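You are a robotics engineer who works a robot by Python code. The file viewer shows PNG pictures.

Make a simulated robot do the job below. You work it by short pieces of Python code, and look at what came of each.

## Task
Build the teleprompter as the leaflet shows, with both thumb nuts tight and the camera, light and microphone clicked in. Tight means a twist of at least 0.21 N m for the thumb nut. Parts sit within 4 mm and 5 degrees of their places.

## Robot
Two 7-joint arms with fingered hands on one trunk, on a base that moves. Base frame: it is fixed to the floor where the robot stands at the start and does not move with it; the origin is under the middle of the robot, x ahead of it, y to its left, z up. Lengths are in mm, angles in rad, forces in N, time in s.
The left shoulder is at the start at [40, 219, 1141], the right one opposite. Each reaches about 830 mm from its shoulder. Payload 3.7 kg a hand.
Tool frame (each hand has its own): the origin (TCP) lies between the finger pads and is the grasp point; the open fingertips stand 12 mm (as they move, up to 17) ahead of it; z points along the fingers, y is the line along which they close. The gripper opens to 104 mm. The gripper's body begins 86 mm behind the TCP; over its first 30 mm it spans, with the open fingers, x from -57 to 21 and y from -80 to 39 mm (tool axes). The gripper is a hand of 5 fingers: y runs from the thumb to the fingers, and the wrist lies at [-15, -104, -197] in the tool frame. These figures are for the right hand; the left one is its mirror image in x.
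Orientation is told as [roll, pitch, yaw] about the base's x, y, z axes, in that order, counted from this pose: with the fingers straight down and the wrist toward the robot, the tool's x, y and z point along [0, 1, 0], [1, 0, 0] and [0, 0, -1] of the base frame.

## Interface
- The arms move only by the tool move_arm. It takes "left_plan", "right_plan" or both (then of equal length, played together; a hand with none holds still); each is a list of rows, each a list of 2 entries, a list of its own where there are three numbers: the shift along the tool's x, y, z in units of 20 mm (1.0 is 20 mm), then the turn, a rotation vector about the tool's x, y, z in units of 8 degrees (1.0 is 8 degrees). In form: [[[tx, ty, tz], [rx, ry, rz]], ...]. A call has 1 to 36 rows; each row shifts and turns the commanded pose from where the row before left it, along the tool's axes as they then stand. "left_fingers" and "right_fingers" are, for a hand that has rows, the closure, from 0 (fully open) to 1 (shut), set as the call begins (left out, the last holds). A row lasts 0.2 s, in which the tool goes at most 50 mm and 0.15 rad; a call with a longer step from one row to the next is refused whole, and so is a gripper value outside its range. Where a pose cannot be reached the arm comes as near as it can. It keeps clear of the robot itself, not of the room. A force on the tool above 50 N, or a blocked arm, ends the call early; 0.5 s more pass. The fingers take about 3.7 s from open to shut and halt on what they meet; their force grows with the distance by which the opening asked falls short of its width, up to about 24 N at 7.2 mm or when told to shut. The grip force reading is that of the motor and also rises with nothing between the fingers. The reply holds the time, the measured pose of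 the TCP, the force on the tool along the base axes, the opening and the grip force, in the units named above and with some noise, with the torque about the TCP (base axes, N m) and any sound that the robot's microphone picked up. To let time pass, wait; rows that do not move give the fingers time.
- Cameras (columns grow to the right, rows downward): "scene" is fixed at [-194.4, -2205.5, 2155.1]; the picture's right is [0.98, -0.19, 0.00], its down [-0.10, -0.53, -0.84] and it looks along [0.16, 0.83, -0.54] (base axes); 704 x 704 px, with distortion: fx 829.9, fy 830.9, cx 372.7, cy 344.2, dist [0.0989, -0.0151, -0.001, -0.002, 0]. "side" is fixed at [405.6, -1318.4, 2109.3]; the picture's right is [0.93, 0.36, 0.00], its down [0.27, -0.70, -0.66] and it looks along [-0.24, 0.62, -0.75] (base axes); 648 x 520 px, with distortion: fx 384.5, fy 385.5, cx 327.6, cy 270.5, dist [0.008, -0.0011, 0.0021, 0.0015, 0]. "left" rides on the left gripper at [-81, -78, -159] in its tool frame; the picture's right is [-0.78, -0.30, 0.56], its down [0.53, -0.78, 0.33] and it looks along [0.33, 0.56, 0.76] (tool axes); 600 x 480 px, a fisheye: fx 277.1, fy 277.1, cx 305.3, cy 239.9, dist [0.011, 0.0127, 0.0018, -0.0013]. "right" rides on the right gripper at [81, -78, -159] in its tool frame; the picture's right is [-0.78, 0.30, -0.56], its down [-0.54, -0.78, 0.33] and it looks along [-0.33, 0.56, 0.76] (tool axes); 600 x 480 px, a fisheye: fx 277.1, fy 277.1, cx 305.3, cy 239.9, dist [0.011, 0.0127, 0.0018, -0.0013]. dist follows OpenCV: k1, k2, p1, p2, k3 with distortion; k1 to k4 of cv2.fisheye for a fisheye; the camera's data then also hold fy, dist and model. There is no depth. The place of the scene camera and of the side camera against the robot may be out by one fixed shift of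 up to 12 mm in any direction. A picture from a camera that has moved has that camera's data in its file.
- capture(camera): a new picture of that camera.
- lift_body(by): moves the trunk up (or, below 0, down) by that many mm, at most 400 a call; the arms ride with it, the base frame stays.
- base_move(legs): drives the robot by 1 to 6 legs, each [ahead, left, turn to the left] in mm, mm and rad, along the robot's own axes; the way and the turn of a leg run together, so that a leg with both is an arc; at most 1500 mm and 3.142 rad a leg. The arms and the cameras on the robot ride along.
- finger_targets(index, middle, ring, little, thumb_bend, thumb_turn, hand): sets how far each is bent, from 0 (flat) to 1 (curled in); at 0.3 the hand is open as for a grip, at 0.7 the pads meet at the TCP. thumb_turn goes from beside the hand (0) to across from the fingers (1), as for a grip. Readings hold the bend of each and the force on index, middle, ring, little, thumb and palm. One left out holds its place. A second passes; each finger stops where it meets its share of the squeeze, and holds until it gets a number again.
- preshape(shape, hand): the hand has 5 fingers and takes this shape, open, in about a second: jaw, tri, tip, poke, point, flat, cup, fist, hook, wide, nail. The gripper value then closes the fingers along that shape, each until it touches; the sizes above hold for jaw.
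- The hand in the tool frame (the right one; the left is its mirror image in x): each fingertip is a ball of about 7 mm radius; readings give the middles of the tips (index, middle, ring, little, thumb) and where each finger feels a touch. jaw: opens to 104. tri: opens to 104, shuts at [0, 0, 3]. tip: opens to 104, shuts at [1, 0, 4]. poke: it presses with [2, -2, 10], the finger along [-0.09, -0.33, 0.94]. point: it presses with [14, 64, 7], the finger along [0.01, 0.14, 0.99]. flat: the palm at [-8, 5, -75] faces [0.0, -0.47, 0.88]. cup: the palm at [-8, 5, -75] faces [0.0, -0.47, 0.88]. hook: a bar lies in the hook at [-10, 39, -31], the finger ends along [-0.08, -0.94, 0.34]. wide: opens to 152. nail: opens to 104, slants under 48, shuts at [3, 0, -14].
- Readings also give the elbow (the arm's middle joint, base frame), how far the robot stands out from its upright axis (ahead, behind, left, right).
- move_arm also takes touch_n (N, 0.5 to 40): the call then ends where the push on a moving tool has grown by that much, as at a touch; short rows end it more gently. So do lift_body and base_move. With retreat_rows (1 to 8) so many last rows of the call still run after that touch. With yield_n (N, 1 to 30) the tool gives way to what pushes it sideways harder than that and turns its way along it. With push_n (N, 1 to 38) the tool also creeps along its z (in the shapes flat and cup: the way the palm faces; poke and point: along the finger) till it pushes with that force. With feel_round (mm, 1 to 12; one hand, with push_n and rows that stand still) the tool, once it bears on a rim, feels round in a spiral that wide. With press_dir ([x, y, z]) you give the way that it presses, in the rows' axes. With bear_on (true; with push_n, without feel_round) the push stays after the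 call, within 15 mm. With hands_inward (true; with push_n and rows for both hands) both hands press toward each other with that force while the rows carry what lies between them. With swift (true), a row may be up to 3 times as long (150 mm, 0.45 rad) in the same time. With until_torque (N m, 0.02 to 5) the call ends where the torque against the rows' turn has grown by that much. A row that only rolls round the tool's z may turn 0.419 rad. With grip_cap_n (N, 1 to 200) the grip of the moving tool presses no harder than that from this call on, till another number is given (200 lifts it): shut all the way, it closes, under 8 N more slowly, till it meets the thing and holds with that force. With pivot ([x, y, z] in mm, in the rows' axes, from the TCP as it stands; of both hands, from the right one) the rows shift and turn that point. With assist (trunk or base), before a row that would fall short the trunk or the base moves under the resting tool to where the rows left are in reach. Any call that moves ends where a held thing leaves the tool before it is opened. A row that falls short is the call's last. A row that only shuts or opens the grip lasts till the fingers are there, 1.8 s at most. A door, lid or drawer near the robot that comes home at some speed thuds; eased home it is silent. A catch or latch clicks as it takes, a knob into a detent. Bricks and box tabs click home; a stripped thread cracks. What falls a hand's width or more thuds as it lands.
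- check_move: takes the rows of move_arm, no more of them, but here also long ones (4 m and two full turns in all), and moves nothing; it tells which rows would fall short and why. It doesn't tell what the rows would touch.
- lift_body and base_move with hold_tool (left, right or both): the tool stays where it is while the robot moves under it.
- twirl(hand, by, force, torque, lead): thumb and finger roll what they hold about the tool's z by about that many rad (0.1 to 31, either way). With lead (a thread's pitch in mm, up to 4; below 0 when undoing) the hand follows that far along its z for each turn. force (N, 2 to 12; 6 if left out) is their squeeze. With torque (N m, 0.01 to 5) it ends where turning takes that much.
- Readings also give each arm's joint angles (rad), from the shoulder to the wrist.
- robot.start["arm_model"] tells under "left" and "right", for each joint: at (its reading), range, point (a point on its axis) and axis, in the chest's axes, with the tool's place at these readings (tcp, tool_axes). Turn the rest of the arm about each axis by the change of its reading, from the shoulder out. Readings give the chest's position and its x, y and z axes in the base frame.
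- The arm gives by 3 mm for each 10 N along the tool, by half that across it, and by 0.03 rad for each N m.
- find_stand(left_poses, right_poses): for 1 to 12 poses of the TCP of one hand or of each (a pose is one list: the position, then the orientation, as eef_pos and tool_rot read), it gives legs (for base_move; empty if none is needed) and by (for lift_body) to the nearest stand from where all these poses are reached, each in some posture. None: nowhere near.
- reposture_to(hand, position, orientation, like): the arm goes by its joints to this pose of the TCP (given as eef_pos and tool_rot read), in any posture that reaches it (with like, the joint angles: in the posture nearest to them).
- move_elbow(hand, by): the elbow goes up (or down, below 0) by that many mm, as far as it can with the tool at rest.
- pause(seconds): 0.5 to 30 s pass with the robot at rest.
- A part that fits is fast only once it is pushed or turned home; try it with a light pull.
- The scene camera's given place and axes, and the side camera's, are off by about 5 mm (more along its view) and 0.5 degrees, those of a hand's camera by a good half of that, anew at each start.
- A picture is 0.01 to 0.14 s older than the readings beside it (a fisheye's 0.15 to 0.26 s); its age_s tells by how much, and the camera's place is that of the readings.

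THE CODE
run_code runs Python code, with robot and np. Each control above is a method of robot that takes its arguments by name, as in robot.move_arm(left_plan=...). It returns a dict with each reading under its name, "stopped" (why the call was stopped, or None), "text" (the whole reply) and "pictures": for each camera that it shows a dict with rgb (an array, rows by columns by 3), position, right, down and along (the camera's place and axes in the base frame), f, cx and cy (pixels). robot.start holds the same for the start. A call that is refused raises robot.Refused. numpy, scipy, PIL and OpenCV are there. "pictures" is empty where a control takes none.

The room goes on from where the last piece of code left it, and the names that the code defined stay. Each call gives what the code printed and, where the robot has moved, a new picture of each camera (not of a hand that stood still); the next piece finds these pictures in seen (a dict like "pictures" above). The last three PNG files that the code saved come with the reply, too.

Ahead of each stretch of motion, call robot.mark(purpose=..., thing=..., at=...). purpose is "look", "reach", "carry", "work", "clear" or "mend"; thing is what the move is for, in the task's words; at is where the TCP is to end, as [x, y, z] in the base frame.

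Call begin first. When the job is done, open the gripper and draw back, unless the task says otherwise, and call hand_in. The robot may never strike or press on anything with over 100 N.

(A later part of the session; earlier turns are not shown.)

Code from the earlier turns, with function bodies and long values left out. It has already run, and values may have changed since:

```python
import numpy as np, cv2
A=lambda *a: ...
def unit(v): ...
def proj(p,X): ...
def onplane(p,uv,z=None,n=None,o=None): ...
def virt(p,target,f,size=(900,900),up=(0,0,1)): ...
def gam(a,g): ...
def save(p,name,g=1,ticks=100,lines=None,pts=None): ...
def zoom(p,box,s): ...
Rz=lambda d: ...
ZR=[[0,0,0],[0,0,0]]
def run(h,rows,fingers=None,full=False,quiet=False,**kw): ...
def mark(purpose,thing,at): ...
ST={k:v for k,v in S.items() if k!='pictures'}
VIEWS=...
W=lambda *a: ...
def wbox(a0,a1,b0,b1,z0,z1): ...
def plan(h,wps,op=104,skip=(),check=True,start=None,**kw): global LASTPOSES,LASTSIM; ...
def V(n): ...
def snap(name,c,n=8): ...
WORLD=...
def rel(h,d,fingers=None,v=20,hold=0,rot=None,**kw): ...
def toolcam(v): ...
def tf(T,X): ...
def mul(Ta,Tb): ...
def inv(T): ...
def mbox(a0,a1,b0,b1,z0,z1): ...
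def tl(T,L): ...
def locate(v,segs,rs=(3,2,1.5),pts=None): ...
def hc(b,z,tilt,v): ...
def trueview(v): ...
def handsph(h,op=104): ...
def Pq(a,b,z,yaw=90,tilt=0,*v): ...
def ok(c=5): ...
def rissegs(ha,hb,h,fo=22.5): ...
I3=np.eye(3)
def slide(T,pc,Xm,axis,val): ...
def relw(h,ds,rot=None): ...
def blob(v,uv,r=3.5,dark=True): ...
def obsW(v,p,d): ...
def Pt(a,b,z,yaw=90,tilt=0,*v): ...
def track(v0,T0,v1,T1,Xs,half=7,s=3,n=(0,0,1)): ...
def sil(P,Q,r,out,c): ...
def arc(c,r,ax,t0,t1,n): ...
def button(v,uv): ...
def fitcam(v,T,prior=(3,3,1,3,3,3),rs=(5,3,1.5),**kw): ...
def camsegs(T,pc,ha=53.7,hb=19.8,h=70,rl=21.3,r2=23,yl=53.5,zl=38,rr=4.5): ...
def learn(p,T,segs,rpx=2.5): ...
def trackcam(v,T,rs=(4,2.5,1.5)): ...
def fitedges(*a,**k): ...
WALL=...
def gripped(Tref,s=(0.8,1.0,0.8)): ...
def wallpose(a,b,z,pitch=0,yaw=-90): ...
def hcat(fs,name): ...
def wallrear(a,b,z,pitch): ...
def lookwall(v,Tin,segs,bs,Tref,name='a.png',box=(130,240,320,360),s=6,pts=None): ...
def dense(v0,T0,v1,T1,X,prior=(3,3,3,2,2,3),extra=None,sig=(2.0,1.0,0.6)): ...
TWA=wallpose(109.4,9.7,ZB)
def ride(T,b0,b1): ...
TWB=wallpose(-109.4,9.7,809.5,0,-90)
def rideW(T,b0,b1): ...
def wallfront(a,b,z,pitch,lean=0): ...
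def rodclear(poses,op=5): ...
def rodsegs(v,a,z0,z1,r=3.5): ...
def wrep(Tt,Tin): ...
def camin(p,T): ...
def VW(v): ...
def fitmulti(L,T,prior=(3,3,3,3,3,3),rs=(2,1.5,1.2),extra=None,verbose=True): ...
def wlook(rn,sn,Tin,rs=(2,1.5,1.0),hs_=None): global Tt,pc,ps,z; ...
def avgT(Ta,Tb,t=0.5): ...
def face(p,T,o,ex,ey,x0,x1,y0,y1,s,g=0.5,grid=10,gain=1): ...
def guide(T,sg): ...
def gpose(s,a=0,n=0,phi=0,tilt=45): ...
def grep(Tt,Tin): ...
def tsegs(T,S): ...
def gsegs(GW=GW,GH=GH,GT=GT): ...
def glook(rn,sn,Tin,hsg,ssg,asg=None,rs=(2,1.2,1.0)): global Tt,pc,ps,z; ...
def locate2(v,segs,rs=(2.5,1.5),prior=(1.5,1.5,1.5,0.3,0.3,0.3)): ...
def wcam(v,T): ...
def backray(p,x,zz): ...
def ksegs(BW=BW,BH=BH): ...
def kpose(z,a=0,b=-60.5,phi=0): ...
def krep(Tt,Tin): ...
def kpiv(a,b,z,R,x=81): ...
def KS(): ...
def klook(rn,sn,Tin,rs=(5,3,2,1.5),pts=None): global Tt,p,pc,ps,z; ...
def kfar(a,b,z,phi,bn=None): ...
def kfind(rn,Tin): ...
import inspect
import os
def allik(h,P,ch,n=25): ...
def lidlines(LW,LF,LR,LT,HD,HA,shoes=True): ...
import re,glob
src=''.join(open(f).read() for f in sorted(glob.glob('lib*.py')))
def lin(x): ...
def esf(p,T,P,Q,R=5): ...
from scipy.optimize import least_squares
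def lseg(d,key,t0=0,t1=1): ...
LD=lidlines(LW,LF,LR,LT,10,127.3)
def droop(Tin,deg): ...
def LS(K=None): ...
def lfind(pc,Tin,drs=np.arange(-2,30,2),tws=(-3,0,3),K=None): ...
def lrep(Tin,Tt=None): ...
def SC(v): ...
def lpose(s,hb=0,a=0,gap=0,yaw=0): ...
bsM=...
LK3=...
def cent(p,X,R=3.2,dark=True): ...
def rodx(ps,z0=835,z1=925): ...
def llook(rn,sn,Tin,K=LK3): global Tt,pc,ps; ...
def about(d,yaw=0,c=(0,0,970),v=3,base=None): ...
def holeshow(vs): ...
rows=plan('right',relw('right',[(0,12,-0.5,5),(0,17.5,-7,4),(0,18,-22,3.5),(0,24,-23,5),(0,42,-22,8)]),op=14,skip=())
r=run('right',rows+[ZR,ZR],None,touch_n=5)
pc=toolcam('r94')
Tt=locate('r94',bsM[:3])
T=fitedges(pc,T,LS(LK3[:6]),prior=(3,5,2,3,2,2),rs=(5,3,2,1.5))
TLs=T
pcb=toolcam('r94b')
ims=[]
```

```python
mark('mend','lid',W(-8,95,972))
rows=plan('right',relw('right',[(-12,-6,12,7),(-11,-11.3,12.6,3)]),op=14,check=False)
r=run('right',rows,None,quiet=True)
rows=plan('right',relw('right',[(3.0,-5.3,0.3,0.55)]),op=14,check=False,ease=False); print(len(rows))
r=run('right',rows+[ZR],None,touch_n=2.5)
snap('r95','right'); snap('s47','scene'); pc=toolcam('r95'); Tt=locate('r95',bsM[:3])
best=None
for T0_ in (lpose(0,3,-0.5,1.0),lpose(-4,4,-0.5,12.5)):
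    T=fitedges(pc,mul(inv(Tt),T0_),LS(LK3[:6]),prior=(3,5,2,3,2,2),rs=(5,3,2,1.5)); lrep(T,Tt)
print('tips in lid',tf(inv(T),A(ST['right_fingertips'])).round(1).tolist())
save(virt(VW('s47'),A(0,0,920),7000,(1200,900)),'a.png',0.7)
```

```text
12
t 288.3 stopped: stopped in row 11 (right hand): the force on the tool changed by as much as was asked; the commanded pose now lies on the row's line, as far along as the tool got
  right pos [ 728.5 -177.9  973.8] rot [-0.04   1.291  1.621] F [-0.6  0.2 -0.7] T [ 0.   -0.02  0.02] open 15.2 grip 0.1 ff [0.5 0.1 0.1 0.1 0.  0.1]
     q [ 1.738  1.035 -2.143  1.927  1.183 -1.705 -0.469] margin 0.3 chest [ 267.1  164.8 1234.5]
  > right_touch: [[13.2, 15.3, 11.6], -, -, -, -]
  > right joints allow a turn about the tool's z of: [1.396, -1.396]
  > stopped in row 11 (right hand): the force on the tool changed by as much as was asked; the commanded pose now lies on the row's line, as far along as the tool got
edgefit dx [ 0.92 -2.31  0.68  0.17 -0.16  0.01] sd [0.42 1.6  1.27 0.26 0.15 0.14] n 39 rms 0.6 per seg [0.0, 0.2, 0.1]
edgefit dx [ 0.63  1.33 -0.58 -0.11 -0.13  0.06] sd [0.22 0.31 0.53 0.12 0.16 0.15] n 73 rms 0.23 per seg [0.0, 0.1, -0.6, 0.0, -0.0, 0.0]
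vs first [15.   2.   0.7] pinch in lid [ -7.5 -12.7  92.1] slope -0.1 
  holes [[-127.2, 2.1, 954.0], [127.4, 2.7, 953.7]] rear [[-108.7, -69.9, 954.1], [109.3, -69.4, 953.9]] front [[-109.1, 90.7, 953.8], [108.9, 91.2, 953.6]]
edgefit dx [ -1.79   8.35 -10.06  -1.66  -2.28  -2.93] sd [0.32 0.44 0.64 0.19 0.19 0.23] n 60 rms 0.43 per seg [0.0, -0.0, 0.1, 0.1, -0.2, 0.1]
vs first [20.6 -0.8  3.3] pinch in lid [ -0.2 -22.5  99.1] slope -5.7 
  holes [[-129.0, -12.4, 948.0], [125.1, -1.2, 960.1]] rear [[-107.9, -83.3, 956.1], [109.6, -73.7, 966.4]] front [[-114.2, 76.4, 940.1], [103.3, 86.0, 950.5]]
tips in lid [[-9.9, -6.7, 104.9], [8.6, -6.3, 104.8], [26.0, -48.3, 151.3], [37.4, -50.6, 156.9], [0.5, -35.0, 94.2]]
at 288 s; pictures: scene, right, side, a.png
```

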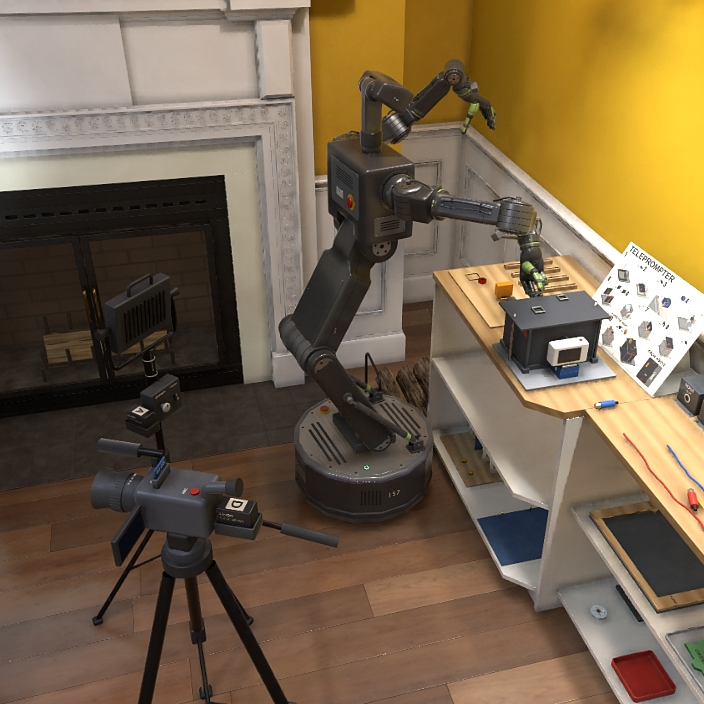

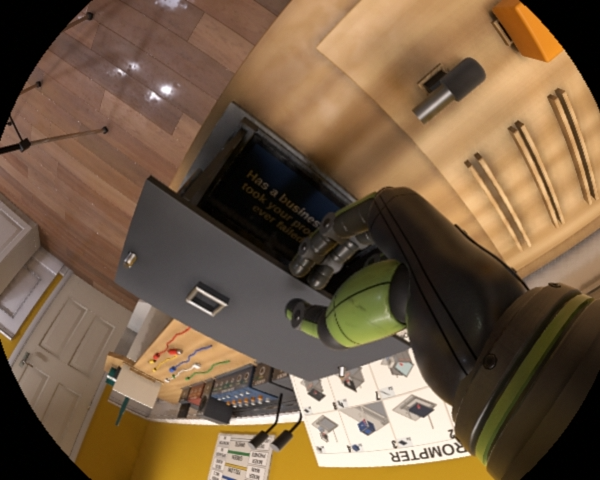

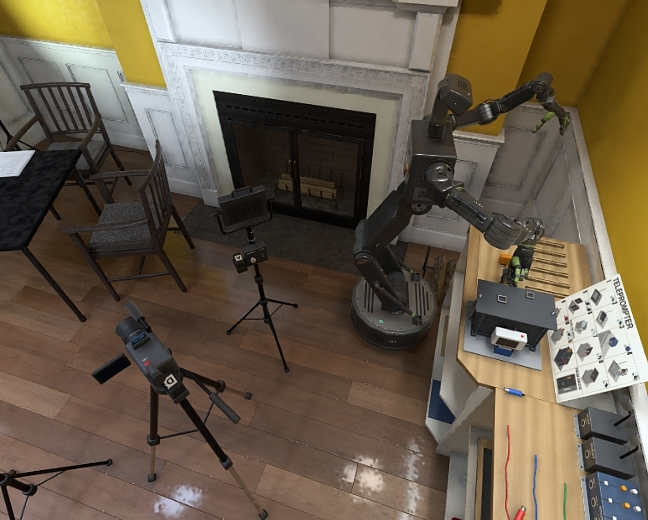

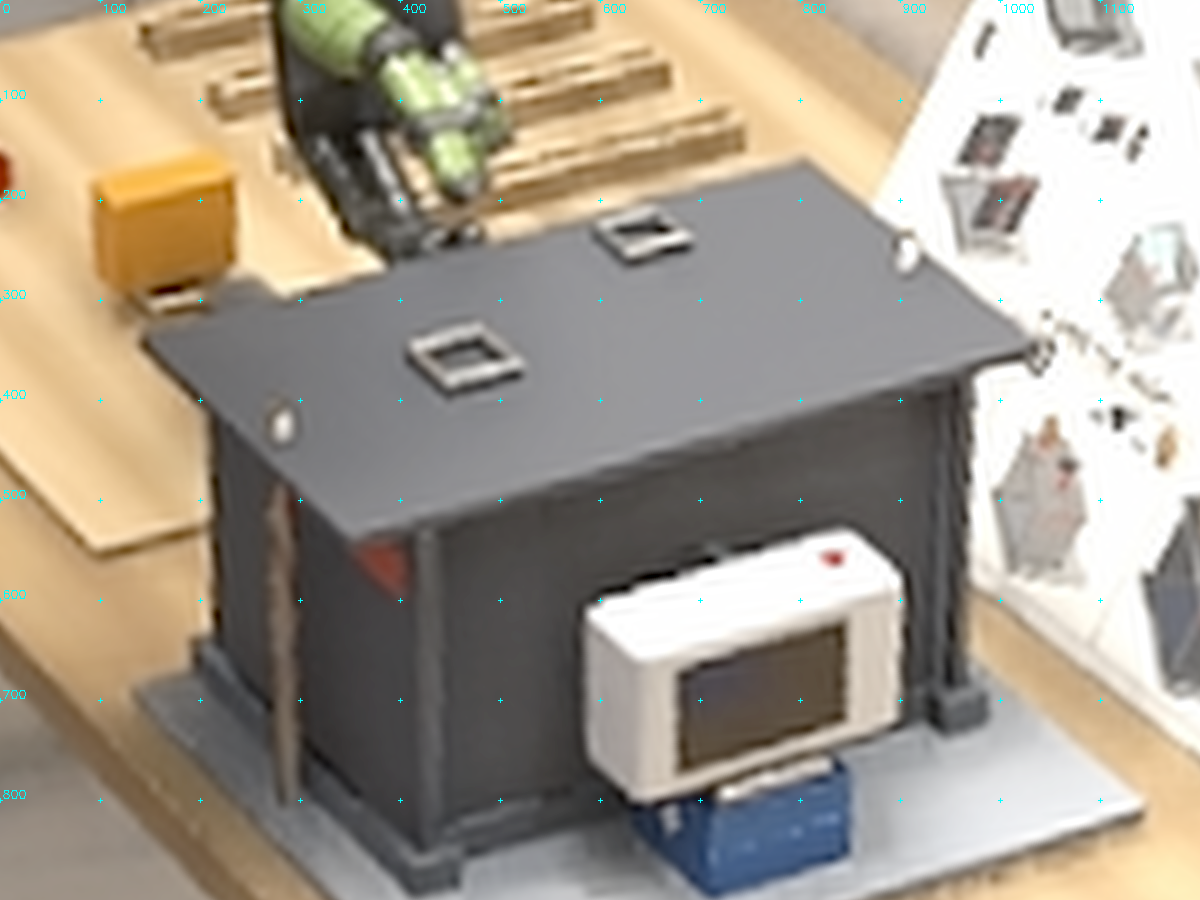

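```python
TLW=lpose(0,0,0,0)
WORLD['lid']=wbox(-138,138,-72,89,954,960)
NA,NB=A(-25.6,476.9,818),A(26.4,399.7,818)
cand=[]
for v in VIEWS:
    if v[0] in 'rl':
        p=VW(v)
        for n,N in (('A',NA),('B',NB)):
            u=proj(p,N); d=np.linalg.norm(p['position']-N)
            if 10<u[0]<590 and 10<u[1]<470 and np.linalg.norm(u-A(305,240))<305: cand.append((d,v,n,np.degrees(np.arcsin((p['position'][2]-818)/d))))
cand.sort(); print([(round(c[0]),c[1],c[2],round(c[3])) for c in cand[:40]])
ims=[]
sel=cand[:18]
for d,v,n,e in sel:
    q=virt(VW(v),NA if n=='A' else NB,d*6,(300,300)); im=gam(q['rgb'],0.7).copy(); cv2.putText(im,'%s %s %d'%(v,n,e),(3,15),0,0.5,(0,255,255),1); ims.append(im)
save(np.vstack([np.hstack(ims[i:i+6]) for i in (0,6,12)]),'a.png',ticks=0)
ims=[]
for v,box in (('r87',(175,315,370,480)),('r10',(170,360,450,480))):
    ims.append(cv2.resize(zoom(V(v),box,5)['rgb'],(1000,int(1000*(box[3]-box[1])/(box[2]-box[0])))))
save(np.vstack(ims),'b.png',ticks=0)
```

```text
[(234, 'r22', 'A', 64), (236, 'r23', 'A', 64), (255, 'r21', 'A', 67), (256, 'r57', 'B', 73), (257, 'r58', 'B', 73), (261, 'r22', 'B', 54), (261, 'r25', 'A', 52), (263, 'r23', 'B', 54), (263, 'r26', 'A', 52), (278, 'r17', 'B', 39), (280, 'r21', 'B', 57), (282, 'r57', 'A', 60), (283, 'r58', 'A', 61), (284, 'r24', 'A', 56), (286, 'r27', 'A', 55), (287, 'r41', 'B', 74), (292, 'r59', 'B', 75), (293, 'r17', 'A', 37), (301, 'r16', 'B', 44), (306, 'r85', 'B', 70), (313, 'r85', 'A', 67), (314, 'r42', 'B', 76), (314, 'r16', 'A', 42), (314, 'r59', 'A', 64), (315, 'r33', 'B', 61), (318, 'r40', 'B', 76), (321, 'r67', 'B', 54), (321, 'r66', 'B', 54), (324, 'r41', 'A', 59), (327, 'r25', 'B', 39), (328, 'r26', 'B', 39), (341, 'r34', 'B', 63), (346, 'r24', 'B', 43), (346, 'r32', 'B', 64), (348, 'r27',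 'B', 43), (348, 'r42', 'A', 61), (348, 'r84', 'B', 72), (351, 'r40', 'A', 62), (354, 'r86', 'B', 73), (355, 'r84', 'A', 69)]
at 288 s; pictures: a.png, b.png
```

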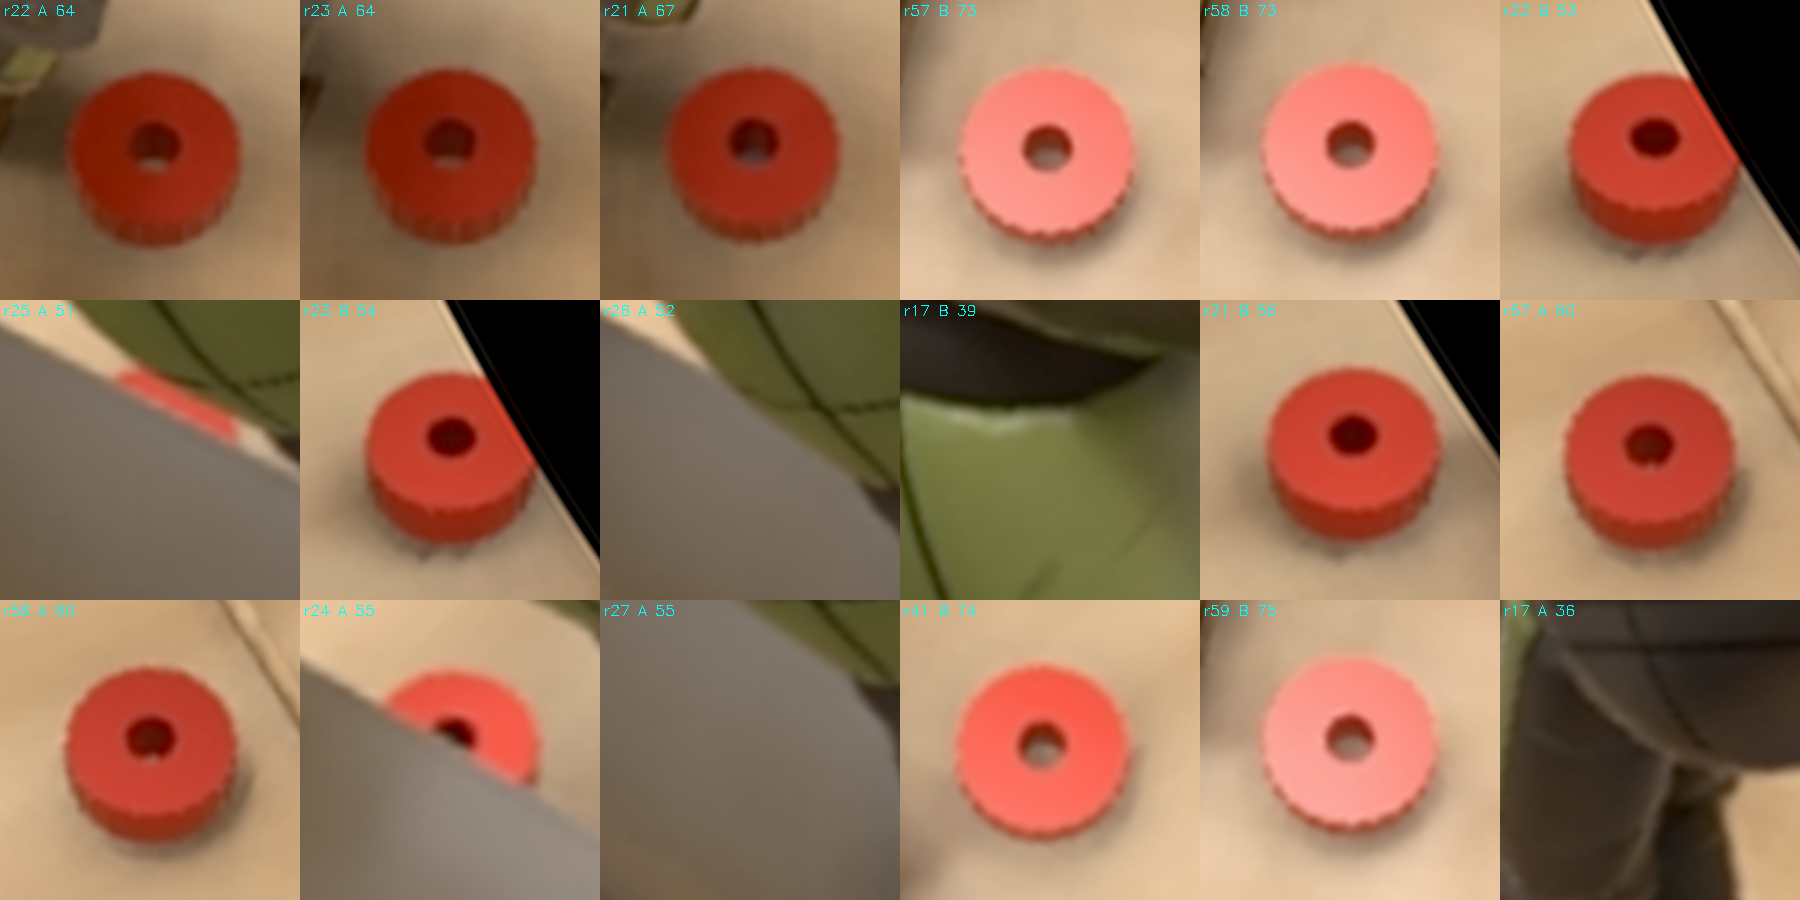

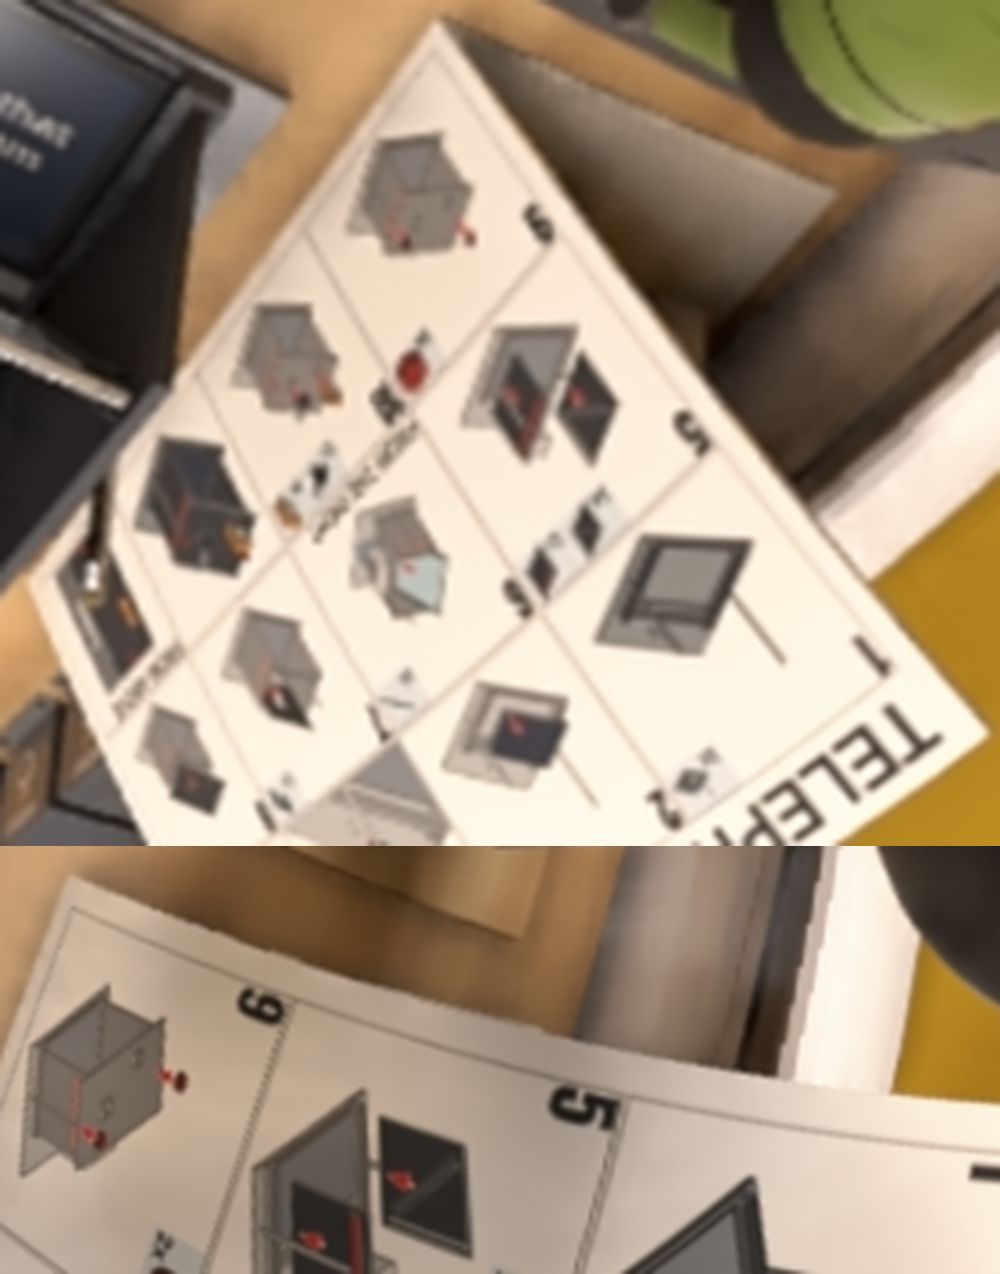

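```python
def redmask(p):
    I=p['rgb'].astype(np.float32); return (I[...,0]-I[...,1])/(I[...,0]+I[...,1]+20)
def holec(p,N,R=6.0):
    """centre of the dark bore on the nut's top face (pixel)"""
    d=np.linalg.norm(p['position']-N); return cent(p,N,R=R*277/d+1.0)
for n,N in (('A',NA),('B',NB)):
    Ms=[];bs=[];used=[]
    for v in (['r21','r22','r23','r57','r58','r59','r85','r84','r86','r83','r82','r87'] if n=='A' else ['r21','r22','r23','r57','r58','r59','r41','r85','r84','r86','r83','r87']):
        p=VW(v); u=holec(p,A(N[0],N[1],822)); X=onplane(p,u,821); d=unit(X-p['position']); M=I3-np.outer(d,d); Ms.append(M); bs.append(M@p['position']); used.append((v,X[:2].round(1).tolist()))
    print(n,np.linalg.solve(sum(Ms),sum(bs)).round(1),used)
low=[c for c in cand if c[3]<42 and c[0]<620][:24]; ims=[]
for d,v,n,e in low:
    q=virt(VW(v),NA if n=='A' else NB,d*5,(230,230)); im=gam(q['rgb'],0.7).copy(); cv2.putText(im,'%s %s %d'%(v,n,e),(3,15),0,0.5,(0,255,255),1); ims.append(im)
while len(ims)<24: ims.append(ims[0]*0)
save(np.vstack([np.hstack(ims[i:i+8]) for i in (0,8,16)]),'a.png',ticks=0)
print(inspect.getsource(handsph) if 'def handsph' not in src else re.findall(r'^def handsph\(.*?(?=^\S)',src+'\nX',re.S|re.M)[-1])
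```

```text
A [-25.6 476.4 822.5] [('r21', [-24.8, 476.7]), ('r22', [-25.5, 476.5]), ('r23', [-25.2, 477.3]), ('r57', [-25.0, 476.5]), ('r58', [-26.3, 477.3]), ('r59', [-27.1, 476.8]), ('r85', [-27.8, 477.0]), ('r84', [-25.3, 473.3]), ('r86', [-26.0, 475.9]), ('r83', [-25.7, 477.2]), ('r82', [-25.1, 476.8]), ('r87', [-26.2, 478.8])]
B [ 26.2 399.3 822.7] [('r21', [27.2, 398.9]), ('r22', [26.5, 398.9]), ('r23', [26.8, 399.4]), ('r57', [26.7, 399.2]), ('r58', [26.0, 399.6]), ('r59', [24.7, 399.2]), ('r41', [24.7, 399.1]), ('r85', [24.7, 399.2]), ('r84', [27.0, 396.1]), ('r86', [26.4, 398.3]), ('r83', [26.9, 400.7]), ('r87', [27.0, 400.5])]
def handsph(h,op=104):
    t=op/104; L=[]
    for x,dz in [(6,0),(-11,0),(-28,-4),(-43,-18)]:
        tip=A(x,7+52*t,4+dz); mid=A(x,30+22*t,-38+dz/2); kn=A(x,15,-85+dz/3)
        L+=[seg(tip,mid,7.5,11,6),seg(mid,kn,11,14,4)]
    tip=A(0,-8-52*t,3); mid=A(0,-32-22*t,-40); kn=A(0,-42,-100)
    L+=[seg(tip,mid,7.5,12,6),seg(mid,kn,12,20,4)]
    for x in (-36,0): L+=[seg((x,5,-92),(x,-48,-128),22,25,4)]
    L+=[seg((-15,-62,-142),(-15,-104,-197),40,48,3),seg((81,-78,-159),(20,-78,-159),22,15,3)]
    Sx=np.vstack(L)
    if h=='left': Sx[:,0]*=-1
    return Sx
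at 288 s; pictures: a.png
```

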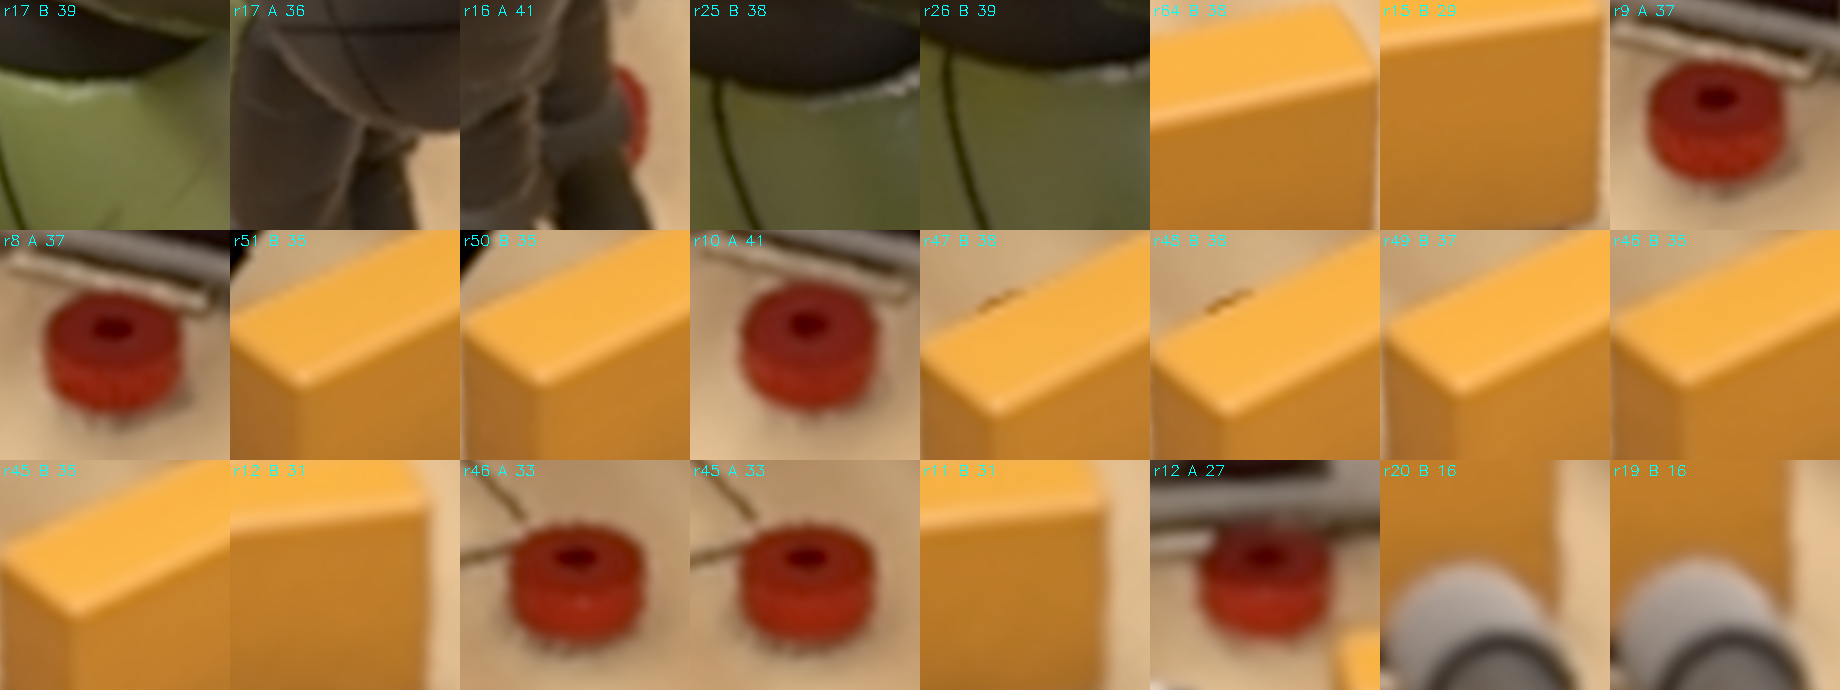

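```python
def views_of(N,dmax=520):
    c=[]
    for v in VIEWS:
        if v[0] in 'rl':
            p=VW(v); u=proj(p,N); d=np.linalg.norm(p['position']-N)
            if d<dmax and 15<u[0]<585 and 15<u[1]<465 and np.linalg.norm(u-A(305,240))<310:
                if v[0]=='r' and (u[0]>280 and 185<u[1]<370 or u[0]>420 and u[1]>250): continue
                e=p['position']-N; c.append((round(d),v,round(np.degrees(np.arcsin(e[2]/d))),round(np.degrees(np.arctan2(e[1],e[0])))))
    return sorted(c)
def sheet(vs,N,s,size,lines=None,g=0.7,ncol=5):
    ims=[]
    for v in vs:
        p=VW(v) if isinstance(v,str) else v; d=np.linalg.norm(p['position']-N); q=virt(p,N,d*s,(size,size)); save(q,'/tmp/t.png',g,ticks=0,lines=lines); im=cv2.imread('/tmp/t.png')[...,::-1].copy(); cv2.putText(im,v if isinstance(v,str) else '',(3,15),0,0.5,(0,255,255),1); ims.append(im)
    while len(ims)%ncol: ims.append(ims[0]*0)
    return np.vstack([np.hstack(ims[i:i+ncol]) for i in range(0,len(ims),ncol)])
print(views_of(A(4,366,845))); print(views_of(A(4,263,840)))
save(sheet(['r95','r94','r17','r16','r33','r41','r66','r64','r8','r15','r50','r82','r83','r87','r45'],A(4,366,840),4,380),'a.png',ticks=0)
save(sheet(['r95','r94','r13','r14','r15','r8','r10','r66','r64','r50','r82','r83','r45','r88','r61'],A(4,263,835),4,380),'b.png',ticks=0)
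```

```text
[(263, 'r41', 71, -10), (277, 'r59', 67, 28), (288, 'r66', 54, -57), (288, 'r67', 53, -56), (289, 'r42', 73, -12), (290, 'r33', 59, -32), (293, 'r40', 74, -11), (315, 'r34', 62, -33), (320, 'r32', 62, -31), (327, 'r9', 46, -65), (328, 'r8', 46, -65), (345, 'r56', 74, 27), (348, 'r83', 82, -60), (361, 'r82', 72, -69), (362, 'r10', 51, -65), (363, 'r7', 52, -66), (368, 'r64', 39, -107), (373, 'r63', 55, -112), (376, 'r15', 29, -105), (386, 'r65', 58, -114), (387, 'r62', 60, -119), (390, 'r87', 85, 123), (399, 'r61', 59, -112), (402, 'r51', 36, -130), (403, 'r50', 36, -130), (404, 'r43', 70, -177), (414, 'r60', 63, -117), (420, 'r47', 39, -129), (420, 'r48', 39, -129), (423, 'r49', 38, -129), (438, 'r55', 49, -93), (454, 'l3', 82, -156), (456, 'l4', 82, -156), (456, 'l5', 82, -156), (456, 'l6', 82, -157), (456, 'l7', 82, -157), (457, 'r45', 36, -129), (457, 'r46', 36, -129), (459, 'l1', 79, -108), (483, 'r44', 52, -138), (484, 'r12', 31, -101), (514, 'r11', 32, -100), (519, 'l0', 60, 165)]
[(184, 'r13', 53, -138), (221, 'r17', 44, 174), (247, 'r16', 49, 173), (248, 'r14', 52, -125), (256, 'r94', 69, -164), (256, 'r94b', 69, -164), (257, 'r67', 66, -23), (258, 'r66', 67, -23), (273, 'r95', 67, -158), (278, 'r9', 59, -47), (280, 'r8', 59, -47), (283, 'r93', 67, -142), (285, 'r92', 66, -143), (287, 'r52', 69, -77), (287, 'r53', 68, -76), (287, 'r54', 68, -73), (289, 'r90', 67, -142), (289, 'r91', 66, -142), (298, 'r15', 39, -112), (298, 'r89', 68, -141), (302, 'r64', 51, -116), (309, 'r34', 66, 10), (310, 'r40', 68, 48), (319, 'r10', 63, -47), (321, 'r7', 65, -48), (334, 'r63', 68, -130), (350, 'r82', 83, -3), (351, 'r51', 43, -145), (352, 'r50', 44, -145), (353, 'r65', 70, -135), (356, 'r83', 79, 70), (359, 'r62', 72, -144), (367, 'r61', 72, -132), (371, 'r47', 47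, -144), (371, 'r48', 47, -144), (372, 'r49', 46, -143), (384, 'r55', 61, -95), (388, 'r60', 74, -142), (392, 'r88', 70, -130), (404, 'r45', 43, -142), (404, 'r46', 43, -142), (405, 'r12', 39, -105), (415, 'r87', 72, 98), (420, 'r43', 66, 145), (434, 'r11', 39, -103), (455, 'r44', 58, -157), (457, 'l1', 86, 139), (465, 'l3', 78, 126), (466, 'l4', 78, 128), (466, 'l5', 78, 128), (466, 'l6', 78, 127), (466, 'l7', 78, 127), (479, 'r19', 19, -100), (479, 'r20', 19, -101), (483, 'r18', 22, -101), (490, 'r79', 32, -99), (490, 'r80', 32, -99), (507, 'r78', 36, -99), (509, 'r81', 43, -101), (512, 'r1', 59, -107)]
at 288 s; pictures: a.png, t.png, b.png
```

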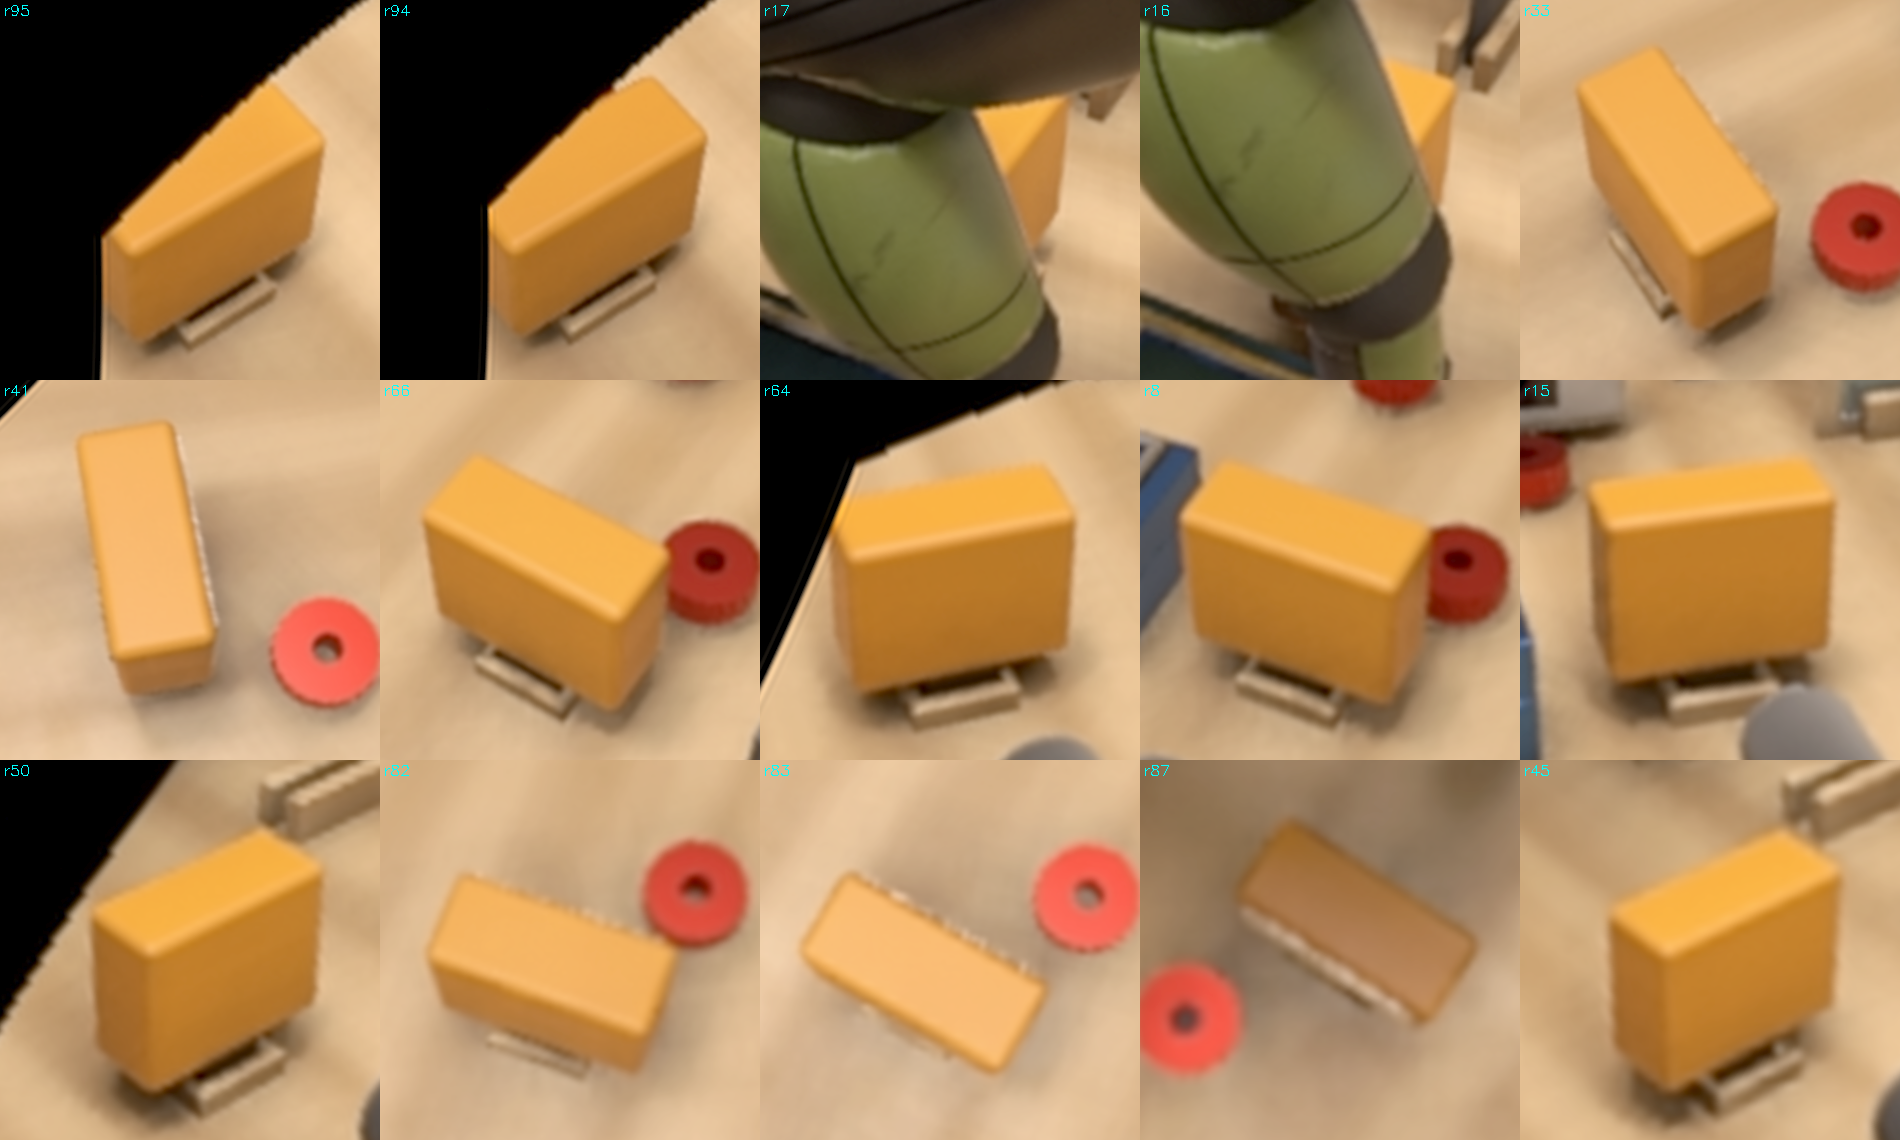

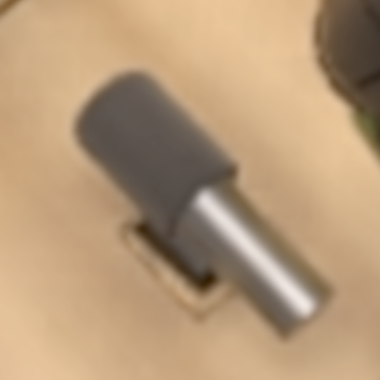

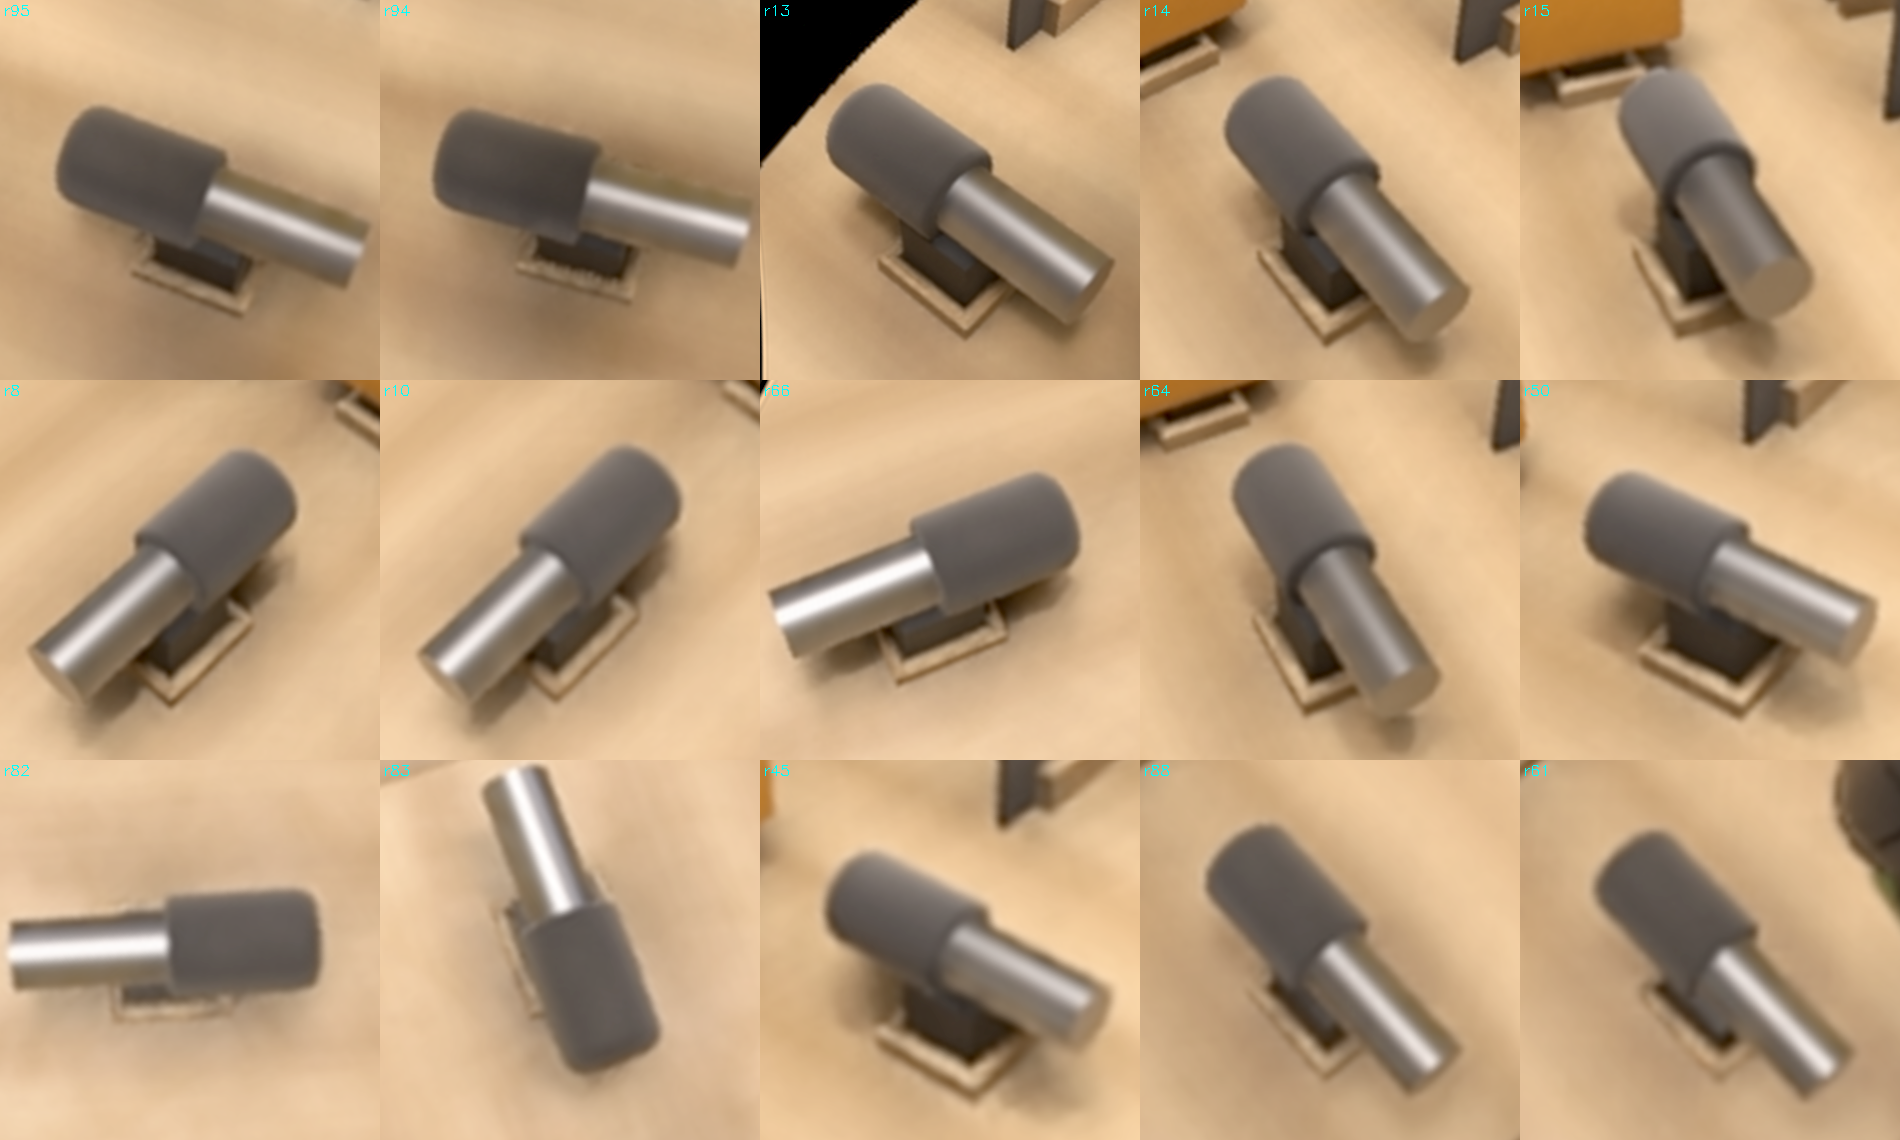

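```python
def drawl(q,lines,g=0.7):
    im=gam(q['rgb'],g).copy()
    for l in lines or []:
        l=A(l); X=np.concatenate([np.linspace(l[i],l[i+1],8) for i in range(len(l)-1)]); cv2.polylines(im,[np.round(proj(q,X)*16).astype(np.int32)],False,(0,255,0),1,cv2.LINE_AA,4)
    return im
def sheet(vs,N,s,size,lines=None,g=0.7,ncol=5):
    ims=[]
    for v in vs:
        p=VW(v) if isinstance(v,str) else v; d=np.linalg.norm(p['position']-N); im=drawl(virt(p,N,d*s,(size,size)),lines,g); cv2.putText(im,v if isinstance(v,str) else '',(3,15),0,0.5,(0,255,255),1); ims.append(im)
    while len(ims)%ncol: ims.append(ims[0]*0)
    return np.vstack([np.hstack(ims[i:i+ncol]) for i in range(0,len(ims),ncol)])
ANG=np.linspace(0,2*np.pi,72,endpoint=False); DIRS=np.stack([np.cos(ANG),np.sin(ANG)],1)
def orangesup(p,N,s=5,size=520):
    d=np.linalg.norm(p['position']-N); q=virt(p,N,d*s,(size,size)); I=q['rgb'].astype(np.float32)
    sat=(I[...,0]-I[...,2])/(I[...,0]+1); m=((sat>0.56)&(I[...,1]/(I[...,0]+1)>0.45)&(I[...,0]>110)).astype(np.uint8)
    m=cv2.morphologyEx(m,cv2.MORPH_OPEN,cv2.getStructuringElement(cv2.MORPH_ELLIPSE,(15,15))); n,lab=cv2.connectedComponents(m); yy,xx=np.nonzero(lab==lab[size//2,size//2])
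    return q,(np.stack([xx,yy],1)@DIRS.T).max(0)+0.5
vs=['r33','r66','r8','r15','r50','r45','r82','r41','r63','r10']; N=A(4,360,840); OB=[orangesup(VW(v),N) for v in vs]
def lbox(x,r=1.5):
    a,b,yaw,w,t,z0,z1=x; return A([(sx*(w/2-r),sy*(t/2-r),z) for sx in(-1,1) for sy in(-1,1) for z in(z0+r,z1-r)])@Rz(yaw).T+A(a,b,0)
def f(x):
    X=lbox(x[:7]); return np.concatenate([((proj(q,X)+5*x[7+2*i:9+2*i])@DIRS.T).max(0)/5+1.5-s/5 for i,(q,s) in enumerate(OB)]+[x[7:]*1.5])
rr=least_squares(f,np.r_[3,358,0,55,22,822,866,np.zeros(2*len(vs))],loss='soft_l1',f_scale=0.4); xl=rr.x[:7]; print(xl.round(1),np.abs(rr.fun).mean(),rr.x[7:].round(1))
TI0=(A(xl[0],xl[1],807.3),Rz(xl[2])); LI=mbox(-xl[3]/2,xl[3]/2,-xl[4]/2,xl[4]/2,xl[5]-807.3,xl[6]-807.3)
save(sheet(vs,N,4,380,tl(TI0,LI+mbox(-13.5,13.5,-13.5,13.5,0,5))),'a.png',ticks=0)
def cylx(r,y0,y1,z,n=24):
    th=np.linspace(0,2*np.pi,n+1); return [np.stack([r*np.cos(th),0*th+y,z+r*np.sin(th)],1) for y in (y0,y1)]
TM0=(A(2,259,807.3),I3); MI=cylx(8,-37,0,30)+cylx(11.5,0,31,30)+mbox(-10.5,10.5,-10.5,10.5,0,16)+mbox(-15,15,-15,15,0,5)
save(sheet(['r95','r94','r13','r14','r15','r8','r66','r50','r82','r83'],A(4,260,832),4,380,tl(TM0,MI)),'b.png',ticks=0)
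```

```text
[  1.6 357.1   0.4  55.7  23.2 821.5 866.4] 0.452568777421124 [ 0.4 -0.6  0.7  0.3  0.   0.  -0.3 -2.6  0.4 -0.9  0.  -1.2  1.4  0.7 -1.5 -0.1 -0.2  0.3  1.1 -0.7]
at 288 s; pictures: a.png, b.png
```

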